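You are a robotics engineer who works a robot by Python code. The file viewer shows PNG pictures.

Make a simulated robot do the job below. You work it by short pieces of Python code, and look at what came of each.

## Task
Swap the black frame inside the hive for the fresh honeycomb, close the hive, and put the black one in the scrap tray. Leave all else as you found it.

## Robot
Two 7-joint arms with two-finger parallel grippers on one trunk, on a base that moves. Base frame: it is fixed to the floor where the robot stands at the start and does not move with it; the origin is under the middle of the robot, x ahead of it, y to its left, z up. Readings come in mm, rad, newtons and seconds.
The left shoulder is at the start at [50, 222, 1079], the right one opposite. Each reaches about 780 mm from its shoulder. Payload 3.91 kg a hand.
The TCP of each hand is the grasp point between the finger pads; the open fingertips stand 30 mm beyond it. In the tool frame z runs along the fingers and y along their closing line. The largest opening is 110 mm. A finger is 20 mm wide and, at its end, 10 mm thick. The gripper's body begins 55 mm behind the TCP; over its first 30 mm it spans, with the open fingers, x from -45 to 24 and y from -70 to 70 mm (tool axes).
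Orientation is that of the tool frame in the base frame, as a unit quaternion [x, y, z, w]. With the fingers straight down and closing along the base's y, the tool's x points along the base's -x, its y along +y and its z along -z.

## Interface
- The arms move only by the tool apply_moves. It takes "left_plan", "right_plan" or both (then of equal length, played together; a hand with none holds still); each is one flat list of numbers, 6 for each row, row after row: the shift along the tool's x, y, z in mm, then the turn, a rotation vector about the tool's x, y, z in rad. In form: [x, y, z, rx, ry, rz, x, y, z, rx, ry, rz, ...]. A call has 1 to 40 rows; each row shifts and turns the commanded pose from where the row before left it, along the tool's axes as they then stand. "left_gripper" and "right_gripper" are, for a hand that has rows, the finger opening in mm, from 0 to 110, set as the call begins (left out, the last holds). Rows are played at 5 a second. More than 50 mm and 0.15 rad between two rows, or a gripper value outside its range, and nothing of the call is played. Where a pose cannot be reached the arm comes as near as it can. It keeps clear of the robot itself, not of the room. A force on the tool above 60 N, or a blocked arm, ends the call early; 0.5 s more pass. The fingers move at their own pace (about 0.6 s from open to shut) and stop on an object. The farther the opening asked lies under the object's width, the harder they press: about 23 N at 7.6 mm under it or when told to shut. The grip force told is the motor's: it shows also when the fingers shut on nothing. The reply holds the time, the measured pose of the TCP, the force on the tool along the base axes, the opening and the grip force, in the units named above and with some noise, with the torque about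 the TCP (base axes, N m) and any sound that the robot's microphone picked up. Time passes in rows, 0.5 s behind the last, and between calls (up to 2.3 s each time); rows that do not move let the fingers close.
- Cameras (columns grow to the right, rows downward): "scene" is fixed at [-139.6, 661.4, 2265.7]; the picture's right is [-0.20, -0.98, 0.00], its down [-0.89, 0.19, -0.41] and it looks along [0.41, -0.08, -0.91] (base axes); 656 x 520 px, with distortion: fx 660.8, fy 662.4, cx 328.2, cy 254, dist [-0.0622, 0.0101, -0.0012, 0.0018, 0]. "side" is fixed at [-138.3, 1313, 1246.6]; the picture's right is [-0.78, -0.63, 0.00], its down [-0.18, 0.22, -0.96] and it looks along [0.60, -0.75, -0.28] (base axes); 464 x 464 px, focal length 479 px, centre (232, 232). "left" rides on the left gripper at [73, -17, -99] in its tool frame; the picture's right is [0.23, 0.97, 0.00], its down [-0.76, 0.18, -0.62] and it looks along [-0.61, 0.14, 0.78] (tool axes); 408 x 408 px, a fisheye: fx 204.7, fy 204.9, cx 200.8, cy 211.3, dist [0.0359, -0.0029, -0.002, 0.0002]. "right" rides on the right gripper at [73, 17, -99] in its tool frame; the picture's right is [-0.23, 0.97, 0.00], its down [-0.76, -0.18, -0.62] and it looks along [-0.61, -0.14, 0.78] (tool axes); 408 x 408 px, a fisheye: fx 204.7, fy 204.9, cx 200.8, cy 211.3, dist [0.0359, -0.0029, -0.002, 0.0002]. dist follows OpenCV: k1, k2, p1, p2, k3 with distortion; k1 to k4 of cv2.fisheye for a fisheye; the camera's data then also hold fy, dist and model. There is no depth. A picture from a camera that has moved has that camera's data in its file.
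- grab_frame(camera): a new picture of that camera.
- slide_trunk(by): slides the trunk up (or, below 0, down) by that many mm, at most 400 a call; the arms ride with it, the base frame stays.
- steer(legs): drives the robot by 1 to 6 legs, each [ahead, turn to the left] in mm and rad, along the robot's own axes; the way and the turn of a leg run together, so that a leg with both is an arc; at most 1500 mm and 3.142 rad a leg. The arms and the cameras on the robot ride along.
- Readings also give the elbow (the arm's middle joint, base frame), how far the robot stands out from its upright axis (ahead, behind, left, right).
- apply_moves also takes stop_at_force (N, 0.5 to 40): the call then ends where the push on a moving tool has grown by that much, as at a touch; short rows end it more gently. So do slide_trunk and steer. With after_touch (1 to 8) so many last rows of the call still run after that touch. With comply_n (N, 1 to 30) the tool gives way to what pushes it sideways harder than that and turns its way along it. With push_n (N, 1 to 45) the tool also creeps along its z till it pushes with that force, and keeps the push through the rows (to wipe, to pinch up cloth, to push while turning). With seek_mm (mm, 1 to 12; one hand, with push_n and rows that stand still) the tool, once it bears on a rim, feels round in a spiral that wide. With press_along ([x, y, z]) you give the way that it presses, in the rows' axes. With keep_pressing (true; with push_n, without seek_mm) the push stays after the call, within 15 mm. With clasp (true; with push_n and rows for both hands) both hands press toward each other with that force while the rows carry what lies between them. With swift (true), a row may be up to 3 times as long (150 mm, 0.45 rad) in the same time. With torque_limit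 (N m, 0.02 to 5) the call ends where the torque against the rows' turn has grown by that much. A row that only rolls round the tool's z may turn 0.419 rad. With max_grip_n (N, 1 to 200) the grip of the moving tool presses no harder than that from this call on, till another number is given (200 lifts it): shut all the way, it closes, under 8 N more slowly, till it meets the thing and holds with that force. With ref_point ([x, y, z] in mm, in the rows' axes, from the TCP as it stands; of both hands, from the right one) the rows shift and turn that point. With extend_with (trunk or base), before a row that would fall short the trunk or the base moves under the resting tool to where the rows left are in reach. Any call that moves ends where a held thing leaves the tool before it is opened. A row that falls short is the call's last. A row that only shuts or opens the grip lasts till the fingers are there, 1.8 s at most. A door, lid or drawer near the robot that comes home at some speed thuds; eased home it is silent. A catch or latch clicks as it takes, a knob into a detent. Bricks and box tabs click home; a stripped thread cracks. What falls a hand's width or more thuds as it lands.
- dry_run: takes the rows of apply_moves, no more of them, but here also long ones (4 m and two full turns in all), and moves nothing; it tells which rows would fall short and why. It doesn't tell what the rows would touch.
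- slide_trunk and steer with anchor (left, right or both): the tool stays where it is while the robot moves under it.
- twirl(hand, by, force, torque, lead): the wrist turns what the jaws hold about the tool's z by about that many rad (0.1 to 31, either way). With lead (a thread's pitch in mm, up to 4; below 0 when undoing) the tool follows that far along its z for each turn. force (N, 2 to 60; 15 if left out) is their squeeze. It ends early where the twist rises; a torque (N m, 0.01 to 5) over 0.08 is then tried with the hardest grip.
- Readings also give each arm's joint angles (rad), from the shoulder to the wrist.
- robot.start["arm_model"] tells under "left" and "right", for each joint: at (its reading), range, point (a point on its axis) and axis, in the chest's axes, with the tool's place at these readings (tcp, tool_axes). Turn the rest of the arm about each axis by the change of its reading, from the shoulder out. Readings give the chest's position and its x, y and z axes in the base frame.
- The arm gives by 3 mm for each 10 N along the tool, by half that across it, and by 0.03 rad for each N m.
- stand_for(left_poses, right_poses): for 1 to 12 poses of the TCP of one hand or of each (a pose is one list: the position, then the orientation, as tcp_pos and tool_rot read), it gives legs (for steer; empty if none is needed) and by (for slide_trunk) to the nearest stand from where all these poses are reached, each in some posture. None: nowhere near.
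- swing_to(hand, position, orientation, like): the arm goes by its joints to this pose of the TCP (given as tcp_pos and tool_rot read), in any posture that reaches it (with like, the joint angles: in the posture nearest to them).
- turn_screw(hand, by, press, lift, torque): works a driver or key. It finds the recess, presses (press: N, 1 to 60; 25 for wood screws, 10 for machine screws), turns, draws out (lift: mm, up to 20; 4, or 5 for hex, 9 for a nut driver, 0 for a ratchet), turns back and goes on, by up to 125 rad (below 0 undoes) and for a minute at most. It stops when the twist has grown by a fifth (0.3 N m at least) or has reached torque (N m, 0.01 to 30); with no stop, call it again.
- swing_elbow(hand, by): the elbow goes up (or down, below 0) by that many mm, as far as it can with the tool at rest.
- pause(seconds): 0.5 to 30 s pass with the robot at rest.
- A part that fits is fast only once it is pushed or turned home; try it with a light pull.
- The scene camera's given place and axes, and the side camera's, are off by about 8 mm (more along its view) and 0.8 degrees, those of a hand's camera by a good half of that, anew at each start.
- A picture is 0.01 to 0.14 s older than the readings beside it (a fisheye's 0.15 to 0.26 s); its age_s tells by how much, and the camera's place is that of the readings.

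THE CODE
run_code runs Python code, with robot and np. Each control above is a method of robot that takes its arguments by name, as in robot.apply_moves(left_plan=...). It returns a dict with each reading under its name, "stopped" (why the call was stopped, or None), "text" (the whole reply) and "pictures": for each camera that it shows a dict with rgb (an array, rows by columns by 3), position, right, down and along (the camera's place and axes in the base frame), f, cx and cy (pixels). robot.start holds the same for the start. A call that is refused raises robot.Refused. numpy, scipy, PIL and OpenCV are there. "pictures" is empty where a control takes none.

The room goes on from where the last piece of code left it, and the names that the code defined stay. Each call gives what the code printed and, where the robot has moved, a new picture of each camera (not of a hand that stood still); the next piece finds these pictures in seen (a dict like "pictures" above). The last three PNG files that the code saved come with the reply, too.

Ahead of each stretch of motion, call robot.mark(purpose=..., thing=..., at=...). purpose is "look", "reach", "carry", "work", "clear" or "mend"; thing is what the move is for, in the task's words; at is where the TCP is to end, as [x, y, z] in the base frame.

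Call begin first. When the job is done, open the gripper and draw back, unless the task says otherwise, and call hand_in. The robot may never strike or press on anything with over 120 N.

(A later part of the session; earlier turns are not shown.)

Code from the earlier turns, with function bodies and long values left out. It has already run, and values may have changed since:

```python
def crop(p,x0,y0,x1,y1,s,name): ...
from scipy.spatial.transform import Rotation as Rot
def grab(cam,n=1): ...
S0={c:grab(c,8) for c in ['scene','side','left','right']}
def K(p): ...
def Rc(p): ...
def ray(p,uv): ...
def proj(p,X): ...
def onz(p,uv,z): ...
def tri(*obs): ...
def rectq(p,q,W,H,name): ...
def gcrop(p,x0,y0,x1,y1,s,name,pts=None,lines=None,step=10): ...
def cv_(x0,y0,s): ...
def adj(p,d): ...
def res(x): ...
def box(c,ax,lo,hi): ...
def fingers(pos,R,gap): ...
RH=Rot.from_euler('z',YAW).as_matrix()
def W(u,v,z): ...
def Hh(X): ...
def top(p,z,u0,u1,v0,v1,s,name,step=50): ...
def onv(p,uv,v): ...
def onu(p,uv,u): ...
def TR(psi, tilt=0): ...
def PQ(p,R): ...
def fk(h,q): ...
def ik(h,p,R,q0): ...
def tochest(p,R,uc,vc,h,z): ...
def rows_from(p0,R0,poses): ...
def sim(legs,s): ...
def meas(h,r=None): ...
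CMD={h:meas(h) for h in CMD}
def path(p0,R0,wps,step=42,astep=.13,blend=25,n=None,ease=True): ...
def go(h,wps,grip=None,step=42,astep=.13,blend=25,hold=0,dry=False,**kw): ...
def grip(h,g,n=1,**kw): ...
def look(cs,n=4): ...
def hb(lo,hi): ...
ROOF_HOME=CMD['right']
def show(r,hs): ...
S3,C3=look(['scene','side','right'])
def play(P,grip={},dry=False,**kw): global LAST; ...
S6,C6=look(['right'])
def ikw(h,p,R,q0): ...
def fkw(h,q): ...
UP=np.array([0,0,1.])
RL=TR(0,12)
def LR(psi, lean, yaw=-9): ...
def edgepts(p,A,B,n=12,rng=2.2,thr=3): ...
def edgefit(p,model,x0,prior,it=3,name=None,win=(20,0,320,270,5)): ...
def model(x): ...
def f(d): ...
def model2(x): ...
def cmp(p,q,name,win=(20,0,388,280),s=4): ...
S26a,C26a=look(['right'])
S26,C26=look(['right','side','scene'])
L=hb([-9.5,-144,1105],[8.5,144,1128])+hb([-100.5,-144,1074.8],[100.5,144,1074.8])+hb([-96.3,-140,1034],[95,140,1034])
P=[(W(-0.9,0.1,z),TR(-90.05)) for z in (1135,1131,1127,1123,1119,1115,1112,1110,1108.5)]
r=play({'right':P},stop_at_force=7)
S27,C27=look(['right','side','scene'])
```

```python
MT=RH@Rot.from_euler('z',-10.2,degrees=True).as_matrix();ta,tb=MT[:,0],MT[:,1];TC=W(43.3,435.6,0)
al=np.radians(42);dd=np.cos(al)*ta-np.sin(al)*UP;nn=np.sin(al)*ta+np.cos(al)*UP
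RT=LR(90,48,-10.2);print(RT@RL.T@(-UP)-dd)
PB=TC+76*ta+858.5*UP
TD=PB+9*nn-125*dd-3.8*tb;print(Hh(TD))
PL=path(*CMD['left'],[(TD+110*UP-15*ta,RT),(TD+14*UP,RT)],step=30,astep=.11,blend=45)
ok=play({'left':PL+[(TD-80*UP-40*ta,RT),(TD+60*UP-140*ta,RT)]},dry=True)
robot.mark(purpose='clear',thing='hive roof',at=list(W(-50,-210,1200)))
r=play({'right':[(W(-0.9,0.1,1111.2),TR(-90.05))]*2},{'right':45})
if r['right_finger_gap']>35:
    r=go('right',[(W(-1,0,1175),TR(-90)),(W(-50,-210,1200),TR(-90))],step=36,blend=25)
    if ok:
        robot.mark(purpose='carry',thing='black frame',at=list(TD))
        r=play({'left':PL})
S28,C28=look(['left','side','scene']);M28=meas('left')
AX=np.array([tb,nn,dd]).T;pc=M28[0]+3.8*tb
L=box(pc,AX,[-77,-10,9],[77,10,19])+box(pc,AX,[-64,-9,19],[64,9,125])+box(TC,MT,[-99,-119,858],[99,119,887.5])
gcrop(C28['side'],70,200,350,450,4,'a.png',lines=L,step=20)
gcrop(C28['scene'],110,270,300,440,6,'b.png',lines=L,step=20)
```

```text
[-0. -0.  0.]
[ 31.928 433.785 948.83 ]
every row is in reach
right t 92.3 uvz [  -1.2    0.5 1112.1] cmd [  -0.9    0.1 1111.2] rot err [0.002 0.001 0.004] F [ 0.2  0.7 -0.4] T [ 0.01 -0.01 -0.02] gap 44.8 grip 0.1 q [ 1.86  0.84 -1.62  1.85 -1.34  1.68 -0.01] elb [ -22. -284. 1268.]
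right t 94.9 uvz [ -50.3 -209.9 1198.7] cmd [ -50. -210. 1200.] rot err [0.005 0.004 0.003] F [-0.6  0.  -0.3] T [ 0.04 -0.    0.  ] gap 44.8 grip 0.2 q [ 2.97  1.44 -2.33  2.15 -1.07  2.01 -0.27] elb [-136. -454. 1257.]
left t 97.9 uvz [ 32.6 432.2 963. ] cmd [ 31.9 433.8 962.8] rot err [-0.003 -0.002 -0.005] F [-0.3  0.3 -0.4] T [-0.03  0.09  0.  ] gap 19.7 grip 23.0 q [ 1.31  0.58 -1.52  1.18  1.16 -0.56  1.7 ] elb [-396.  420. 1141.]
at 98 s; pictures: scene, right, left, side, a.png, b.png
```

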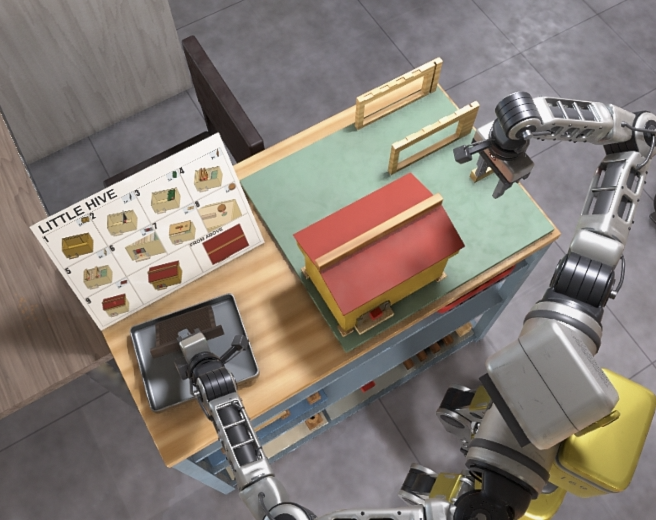

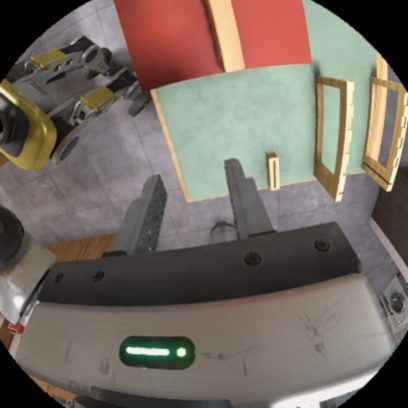

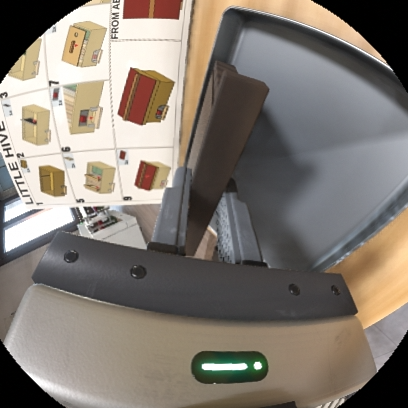

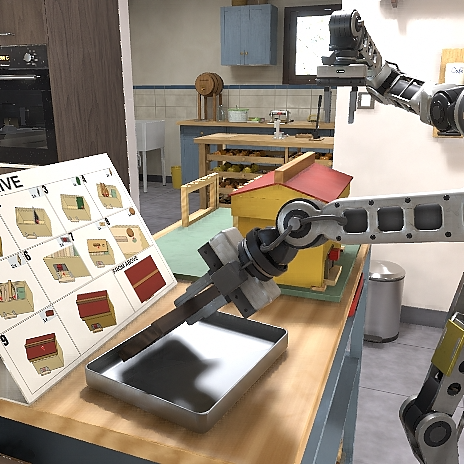

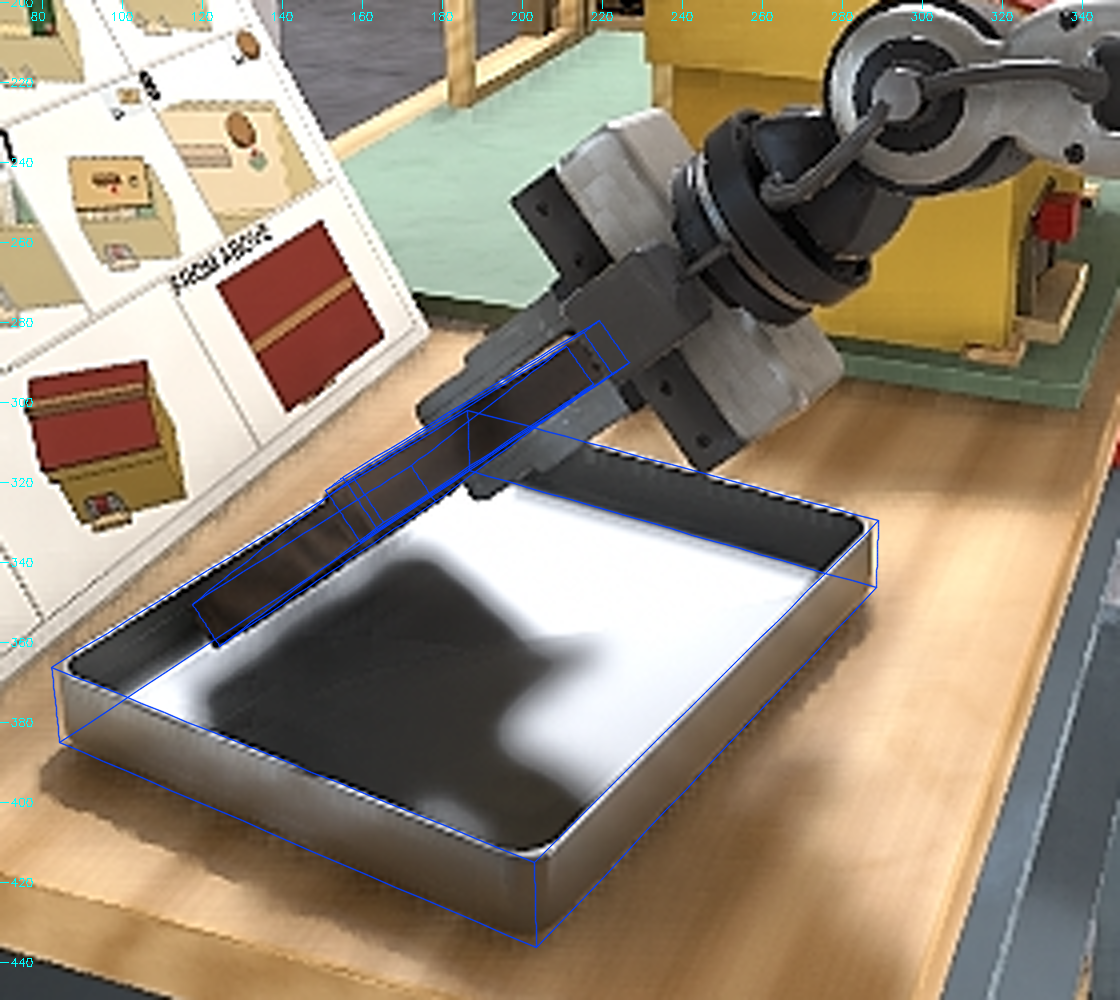

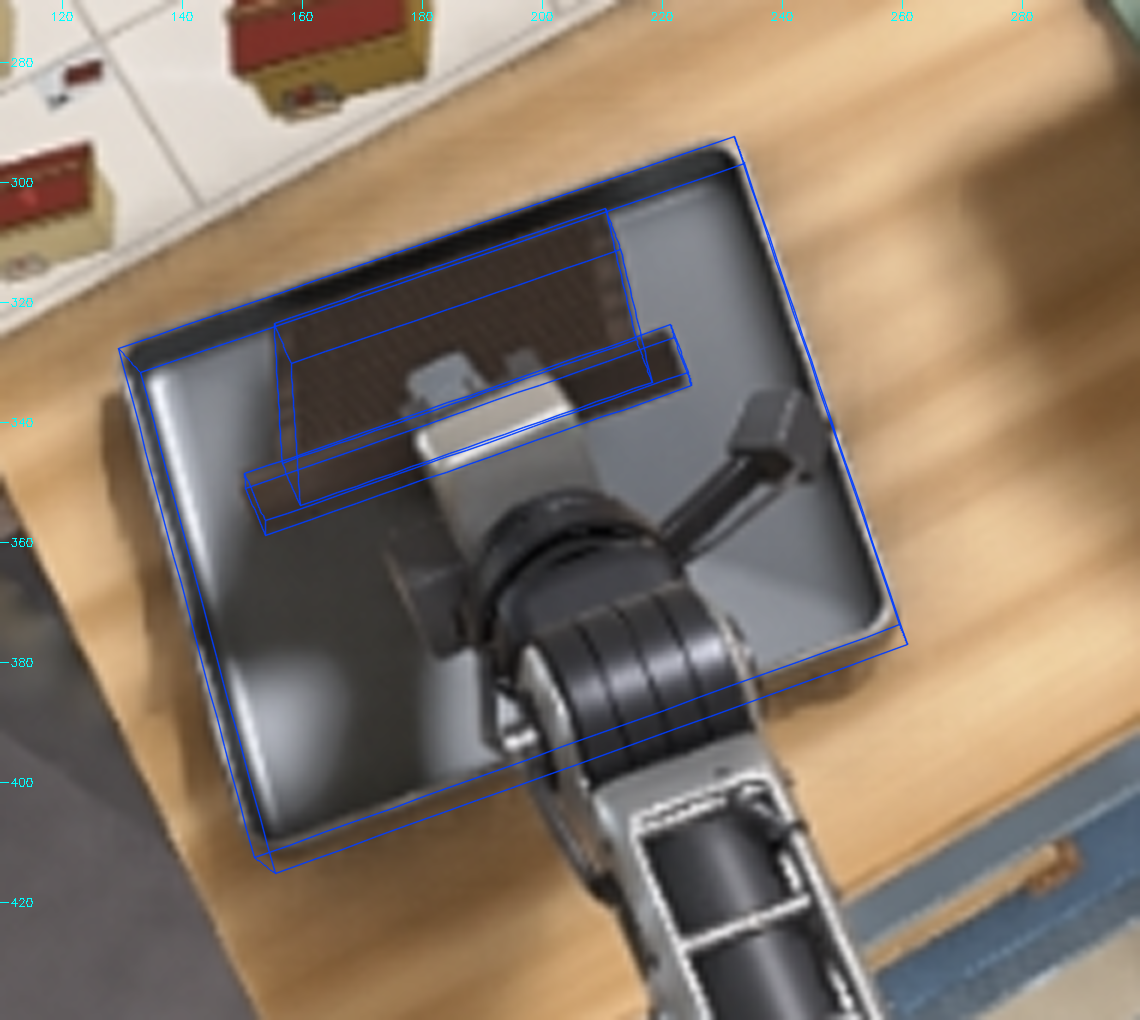

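```python
r=play({'left':[(TD+z*UP,RT) for z in (10,6,3,1,-1,-3,-4)]},stop_at_force=2.5)
S29,C29=look(['left','side','scene']);M29=meas('left')
gcrop(C29['side'],70,200,350,450,4,'a.png',step=20)
def laypath(PB,gap=46):
    out=[]
    for ph,l in [(35.5,20),(28,20),(21,18),(15,14),(11,10),(8.5,7)]:
        ph=np.radians(ph);E=PB-116*(np.cos(ph)*ta-np.sin(ph)*UP);tip=E+l*dd
        out.append(tip-29.3*dd+gap/2*nn-3.8*tb)
    out+=[out[-1]-5*ta,out[-1]-10*ta+1*UP,out[-1]-16*ta+5*UP]
    return out
for p in laypath(PB):
    f=lambda d,y:(p+d*dd-y*nn-TC)@np.array([ta,UP]).T
    rim=TC-96*ta+887.5*UP-p
    print('tipin',f(31.4,23).round(1),'tipout',f(31.4,33).round(1),'step',f(6,39).round(1),'body',f(-48,70).round(1),'rim d,y',round(rim@dd,1),round(-rim@nn,1))
```

```text
left t 99.5 uvz [ 32.  432.4 952.3] cmd [ 31.9 433.8 952.3] rot err [-0.001 -0.006 -0.006] F [ 0.9 -0.2  1. ] T [ 0.08 -0.11  0.01] gap 19.7 grip 22.9 q [ 1.29  0.56 -1.54  1.17  1.15 -0.53  1.71] elb [-393.  418. 1137.]
STOP stopped in row 5 (left hand): the force on the tool changed by as much as was asked; the commanded pose now lies on the row's line, as far along as the tool got {'stopped in row 5 (left hand)': "the force on the tool changed by as much as was asked; the commanded pose now lies on the row's line, as far along as the tool got"}
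tipin [ -2.  911.1] tipout [ -8.7 903.6] step [-31.6 916.2] body [-92.5 929.3] rim d,y -22.7 103.4
tipin [-10.  898.2] tipout [-16.7 890.7] step [-39.6 903.3] body [-100.5  916.4] rim d,y -25.4 88.5
tipin [-17.4 886.6] tipout [-24.  879.2] step [-46.9 891.7] body [-107.8  904.8] rim d,y -27.6 75.0
tipin [-24.1 877.8] tipout [-30.8 870.3] step [-53.7 882.9] body [-114.5  896. ] rim d,y -28.6 63.9
tipin [-28.9 872.5] tipout [-35.6 865.1] step [-58.5 877.6] body [-119.3  890.7] rim d,y -28.5 56.8
tipin [-32.  869.6] tipout [-38.7 862.1] step [-61.5 874.7] body [-122.4  887.8] rim d,y -28.2 52.5
tipin [-37.  869.6] tipout [-43.7 862.1] step [-66.5 874.7] body [-127.4  887.8] rim d,y -24.5 49.2
tipin [-42.  870.6] tipout [-48.7 863.1] step [-71.5 875.7] body [-132.4  888.8] rim d,y -20.1 46.6
tipin [-48.  874.6] tipout [-54.7 867.1] step [-77.5 879.7] body [-138.4  892.8] rim d,y -13.0 45.5
at 99 s; pictures: scene, left, side, a.png
```

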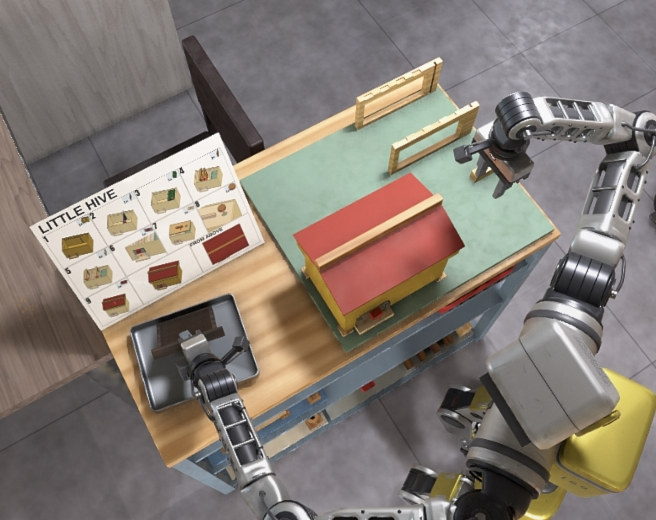

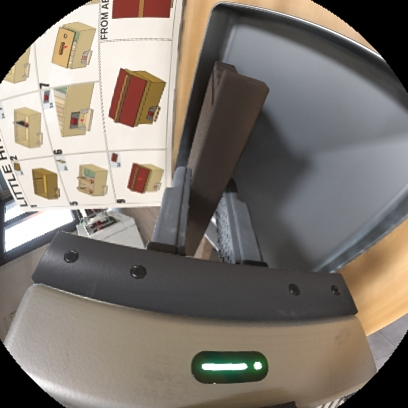

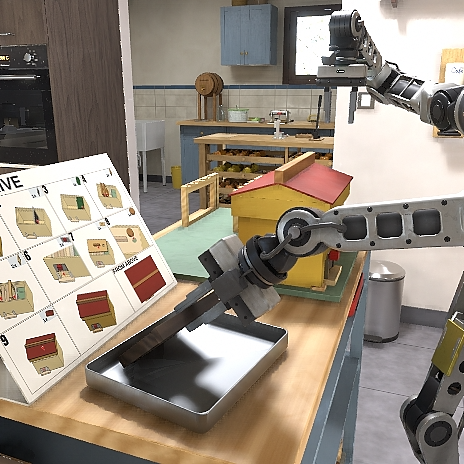

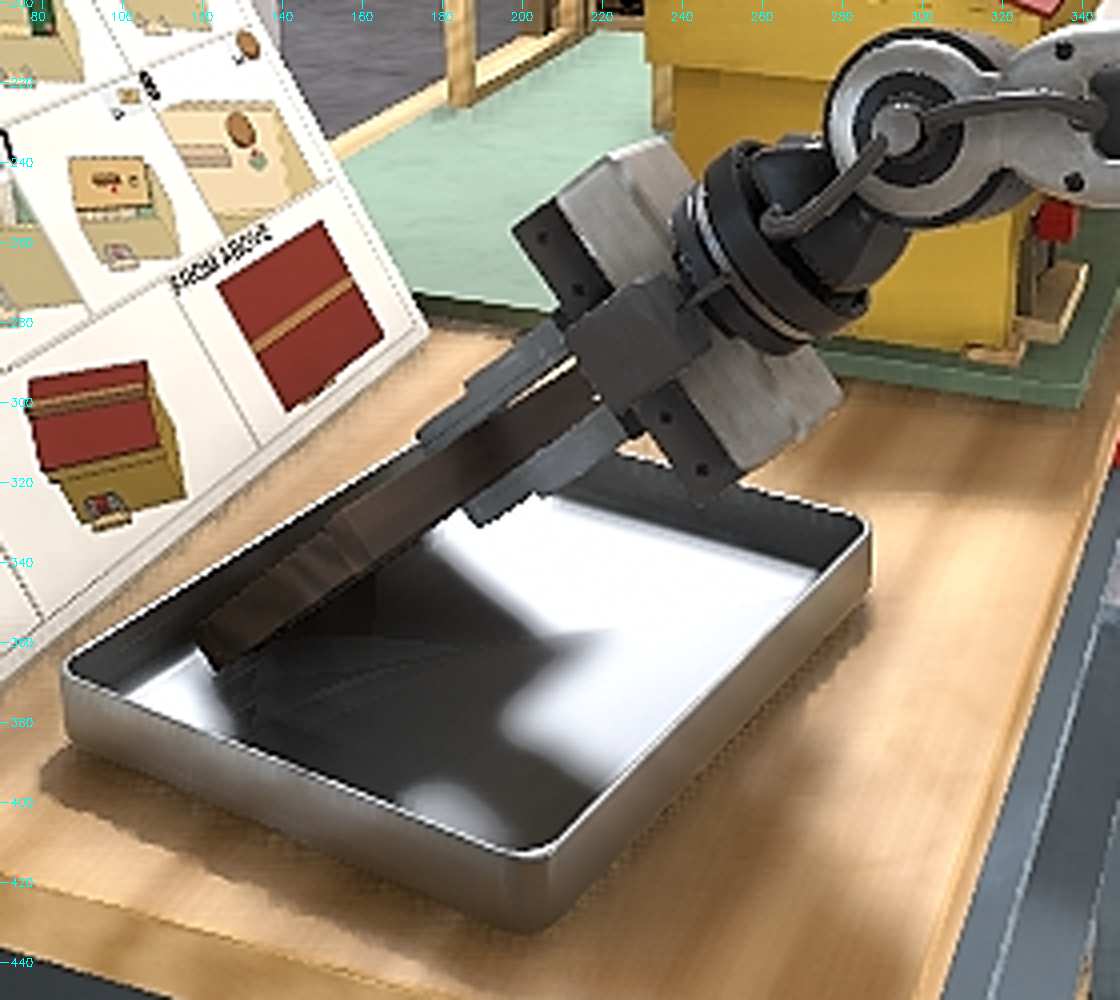

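```python
LP=laypath(PB+3.5*UP)
robot.mark(purpose='carry',thing='black frame',at=list(LP[5]))
print(Hh(LP[0]),Hh(CMD['left'][0]))
P=[(p,RT) for p in LP[:6]]
if play({'left':P},dry=True): r=play({'left':P},{'left':46},stop_at_force=6)
S30,C30=look(['left','side','scene']);M30=meas('left')
gcrop(C30['side'],70,250,350,450,5,'a.png',step=20)
gcrop(C30['left'],60,0,380,280,4,'b.png',step=20)
```

```text
[ 32.826 433.624 952.677] [ 31.928 433.785 952.3  ]
every row is in reach
left t 102.4 uvz [  2.2 437.  910.4] cmd [  3.3 438.9 911.2] rot err [-0.003 -0.007 -0.005] F [-0.4 -0.4 -0.1] T [0.   0.01 0.  ] gap 45.7 grip 0.1 q [ 1.2   0.63 -1.53  1.22  1.05 -0.46  1.76] elb [-417.  423. 1116.]
at 103 s; pictures: scene, left, side, a.png, b.png
```

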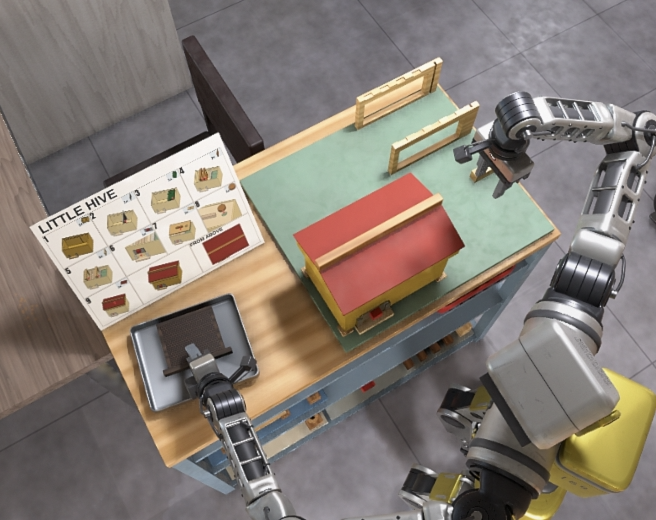

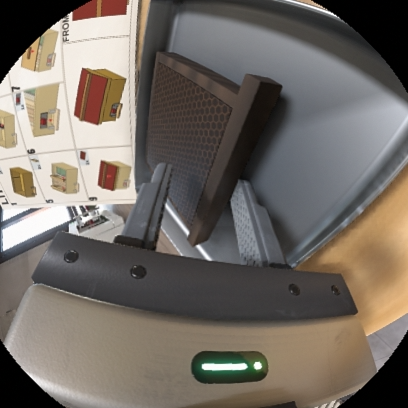

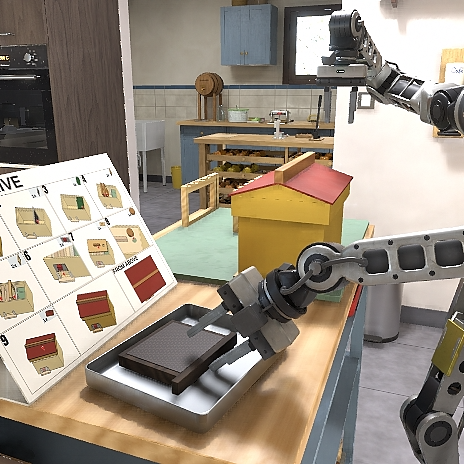

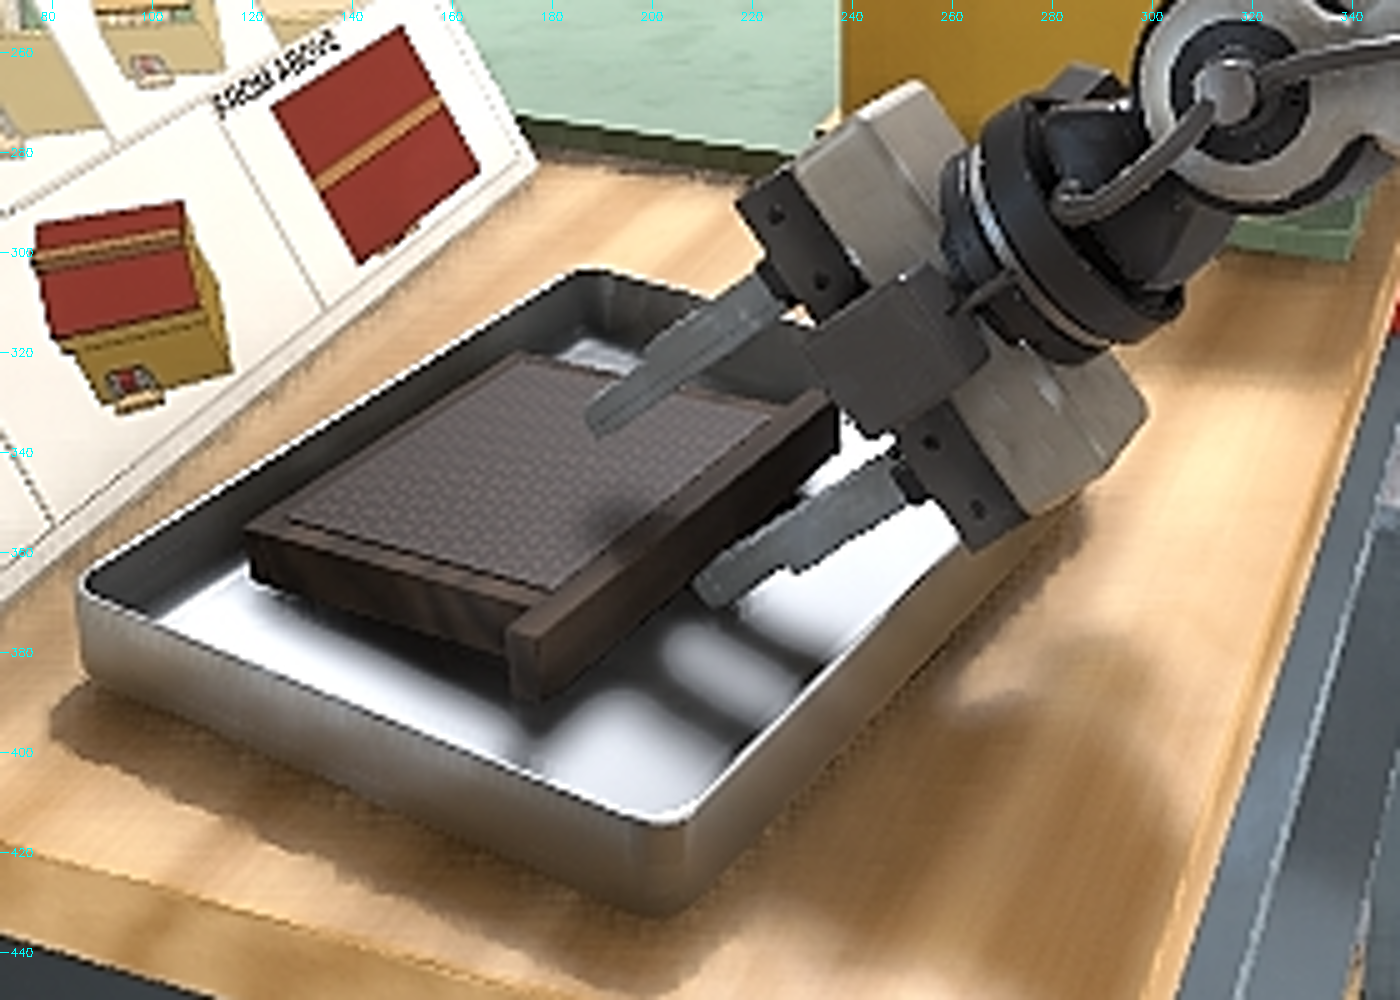

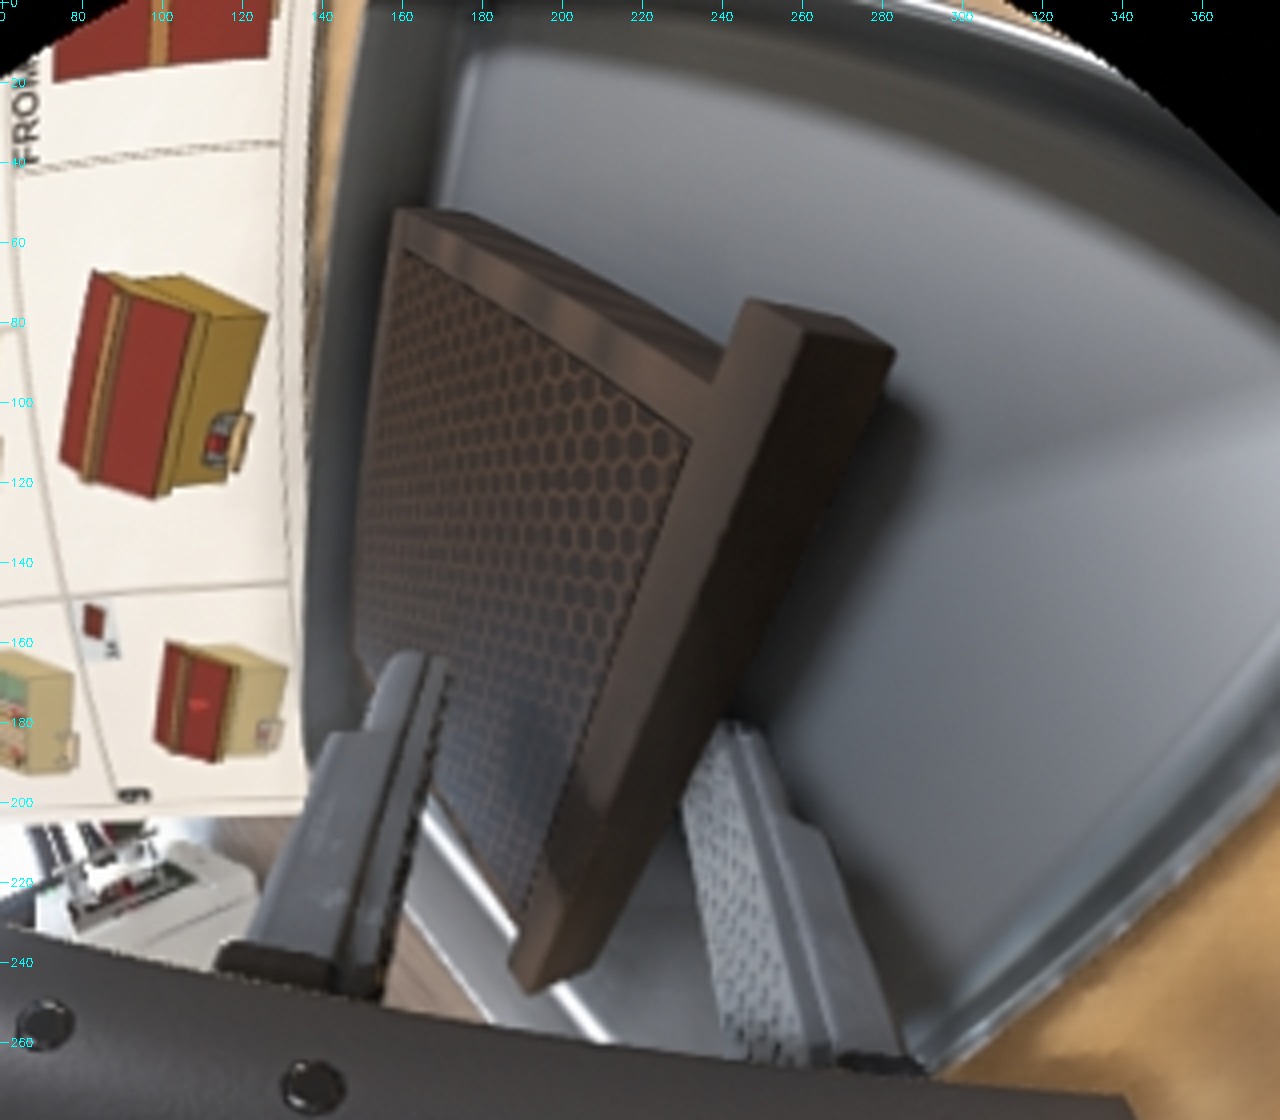

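```python
END=LP[8]-110*ta+170*UP
robot.mark(purpose='clear',thing='black frame',at=list(END))
P=[(p,RT) for p in LP[6:]]
P+=path(*P[-1],[(LP[8]-25*ta+32*UP,RT),(END,RT)],step=32)
if play({'left':P},dry=True): r=play({'left':P})
print(r['text'])
S31,C31=look(['left','side','scene','right'],6)
gcrop(C31['side'],70,250,350,450,5,'a.png',step=20)
cmp(S0['scene'],S31['scene'],'b.png',(10,40,580,480),2.5)
cmp(S0['side'],S31['side'],'c.png',(0,130,400,464),3)
```

```text
every row is in reach
left t 105.2 uvz [-119.7  460.3 1086.8] cmd [-120.7  461.2 1086.2] rot err [-0.003 -0.005 -0.007] F [ 0.4 -1.3  0.6] T [ 0.04 -0.    0.  ] gap 45.6 grip 0.1 q [ 1.44  1.14 -1.4   1.82  1.29 -0.79  1.7 ] elb [-552.  463. 1193.]
clock: 105.2
left_tcp_pos: [144.3, 837.7, 1086.8]
left_tool_rot: [0.713, -0.563, 0.196, -0.369]
left_wrist_force: [0.8, -1.1, 0.6]
left_wrist_torque: [0.04, 0.01, 0.0]
left_finger_gap: 45.6
left_grip_force: 0.1
left_joint angles: [1.44, 1.145, -1.403, 1.824, 1.293, -0.794, 1.702]
left_elbow: [-266.3, 702.5, 1193.5]
right_tcp_pos: [422.9, 224.2, 1198.9]
right_tool_rot: [0.583, 0.813, 0.0, -0.002]
right_wrist_force: [0.4, -0.6, -0.6]
right_wrist_torque: [-0.02, 0.01, -0.01]
right_finger_gap: 44.8
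right_grip_force: 0.1
right_joint angles: [2.965, 1.442, -2.327, 2.152, -1.073, 2.007, -0.271]
right_elbow: [419.2, -34.3, 1256.6]
left joints allow a turn about the tool's z of: [4.712, -1.222]
trunk travel left (down, up): [-450.0, 32.0]
robot x, y, heading: [-20.3, 246.4, 0.872]
stands out: [599.0, 293.0, 550.0, 581.0]
chest position: [-20.5, 244.5, 1208.0]
chest axes: [[0.6472, 0.7624, 0.0001], [-0.7624, 0.6472, -0.0001], [-0.0001, 0.0, 1.0]]
at 105 s; pictures: scene, left, side, a.png, b.png, c.png
```

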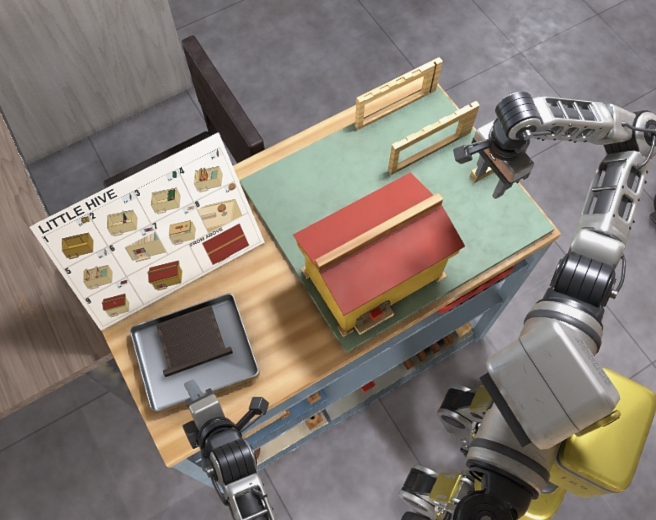

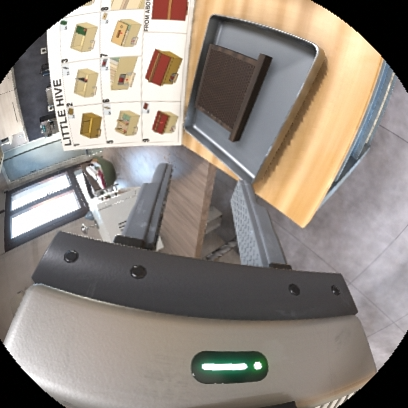

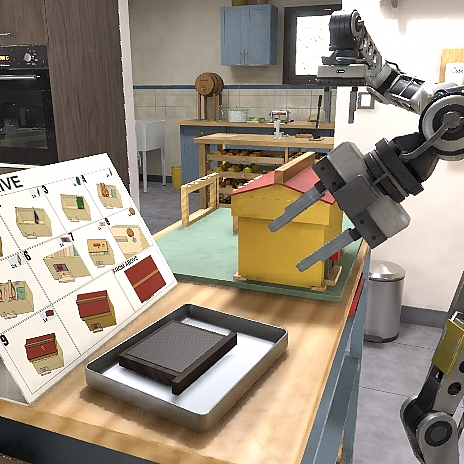

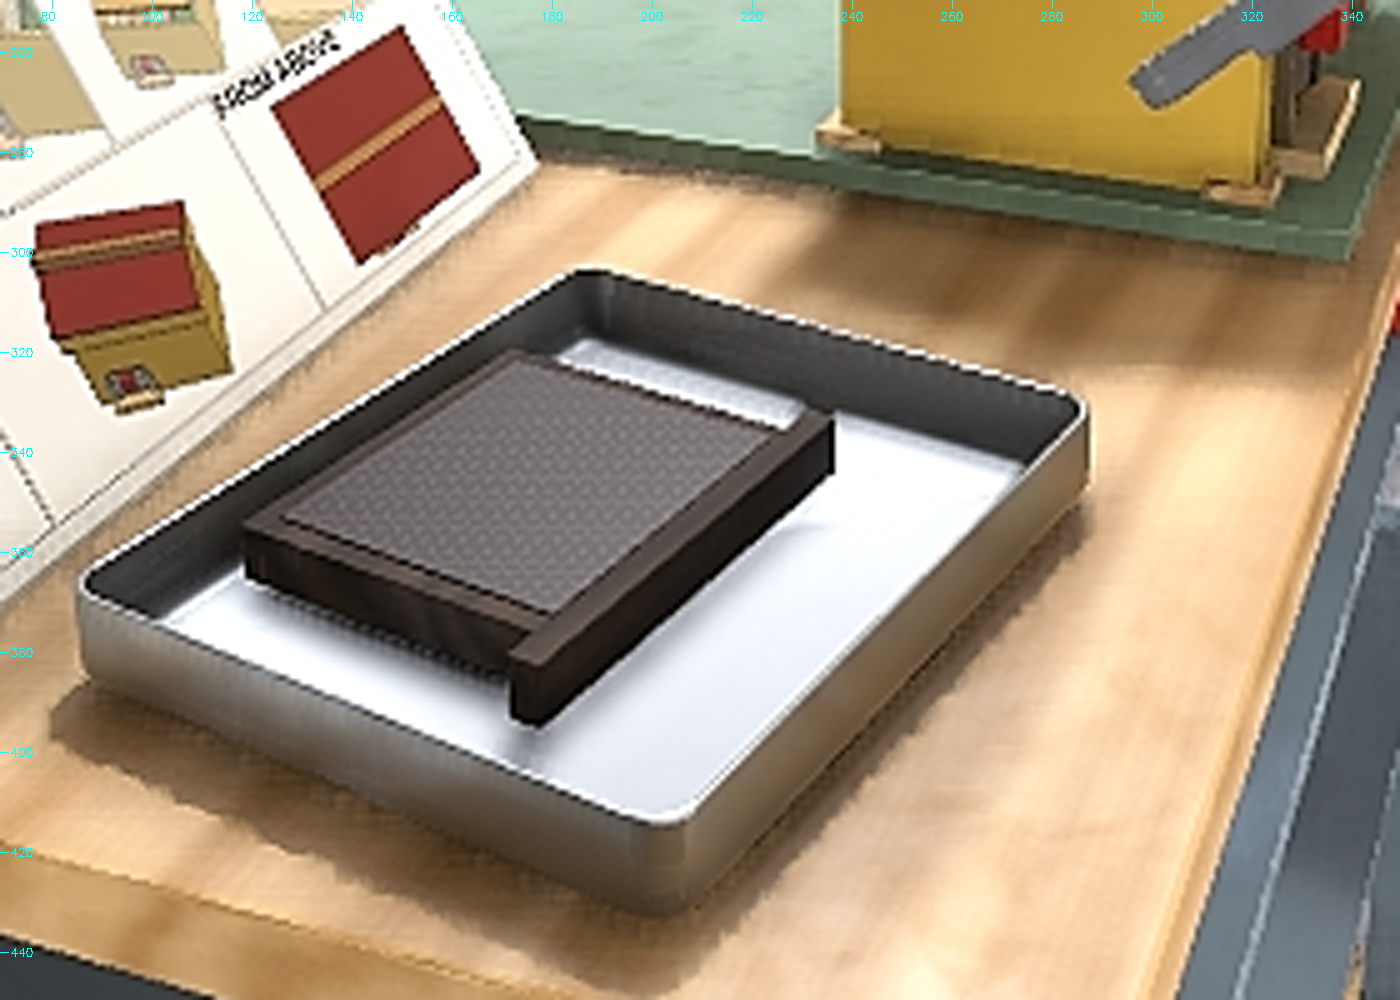

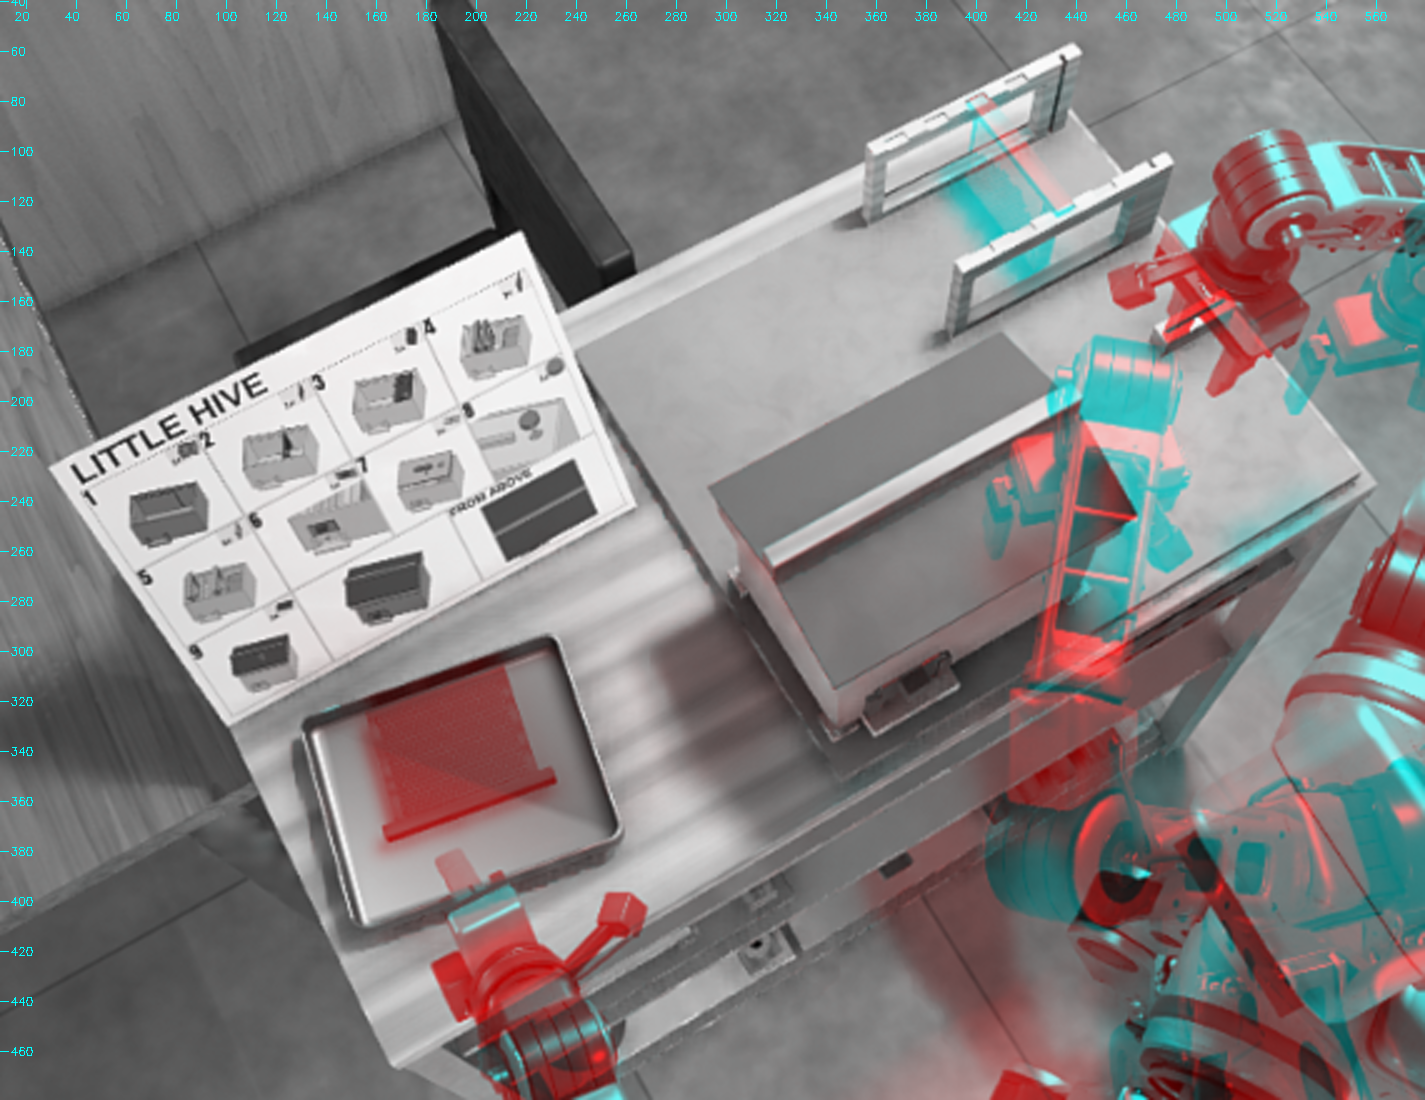

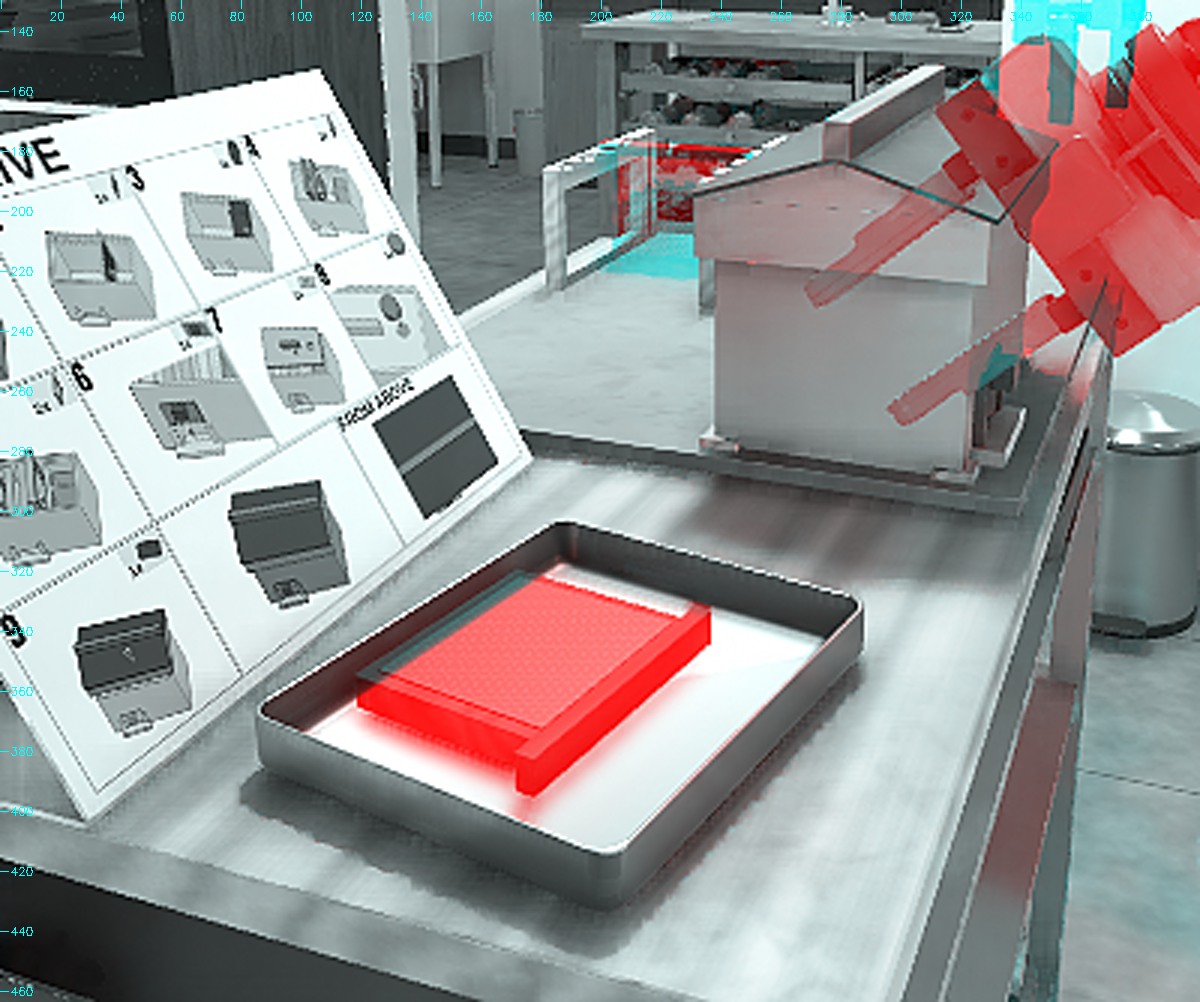

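Request:
hand_in()

```text
Handed in.
```

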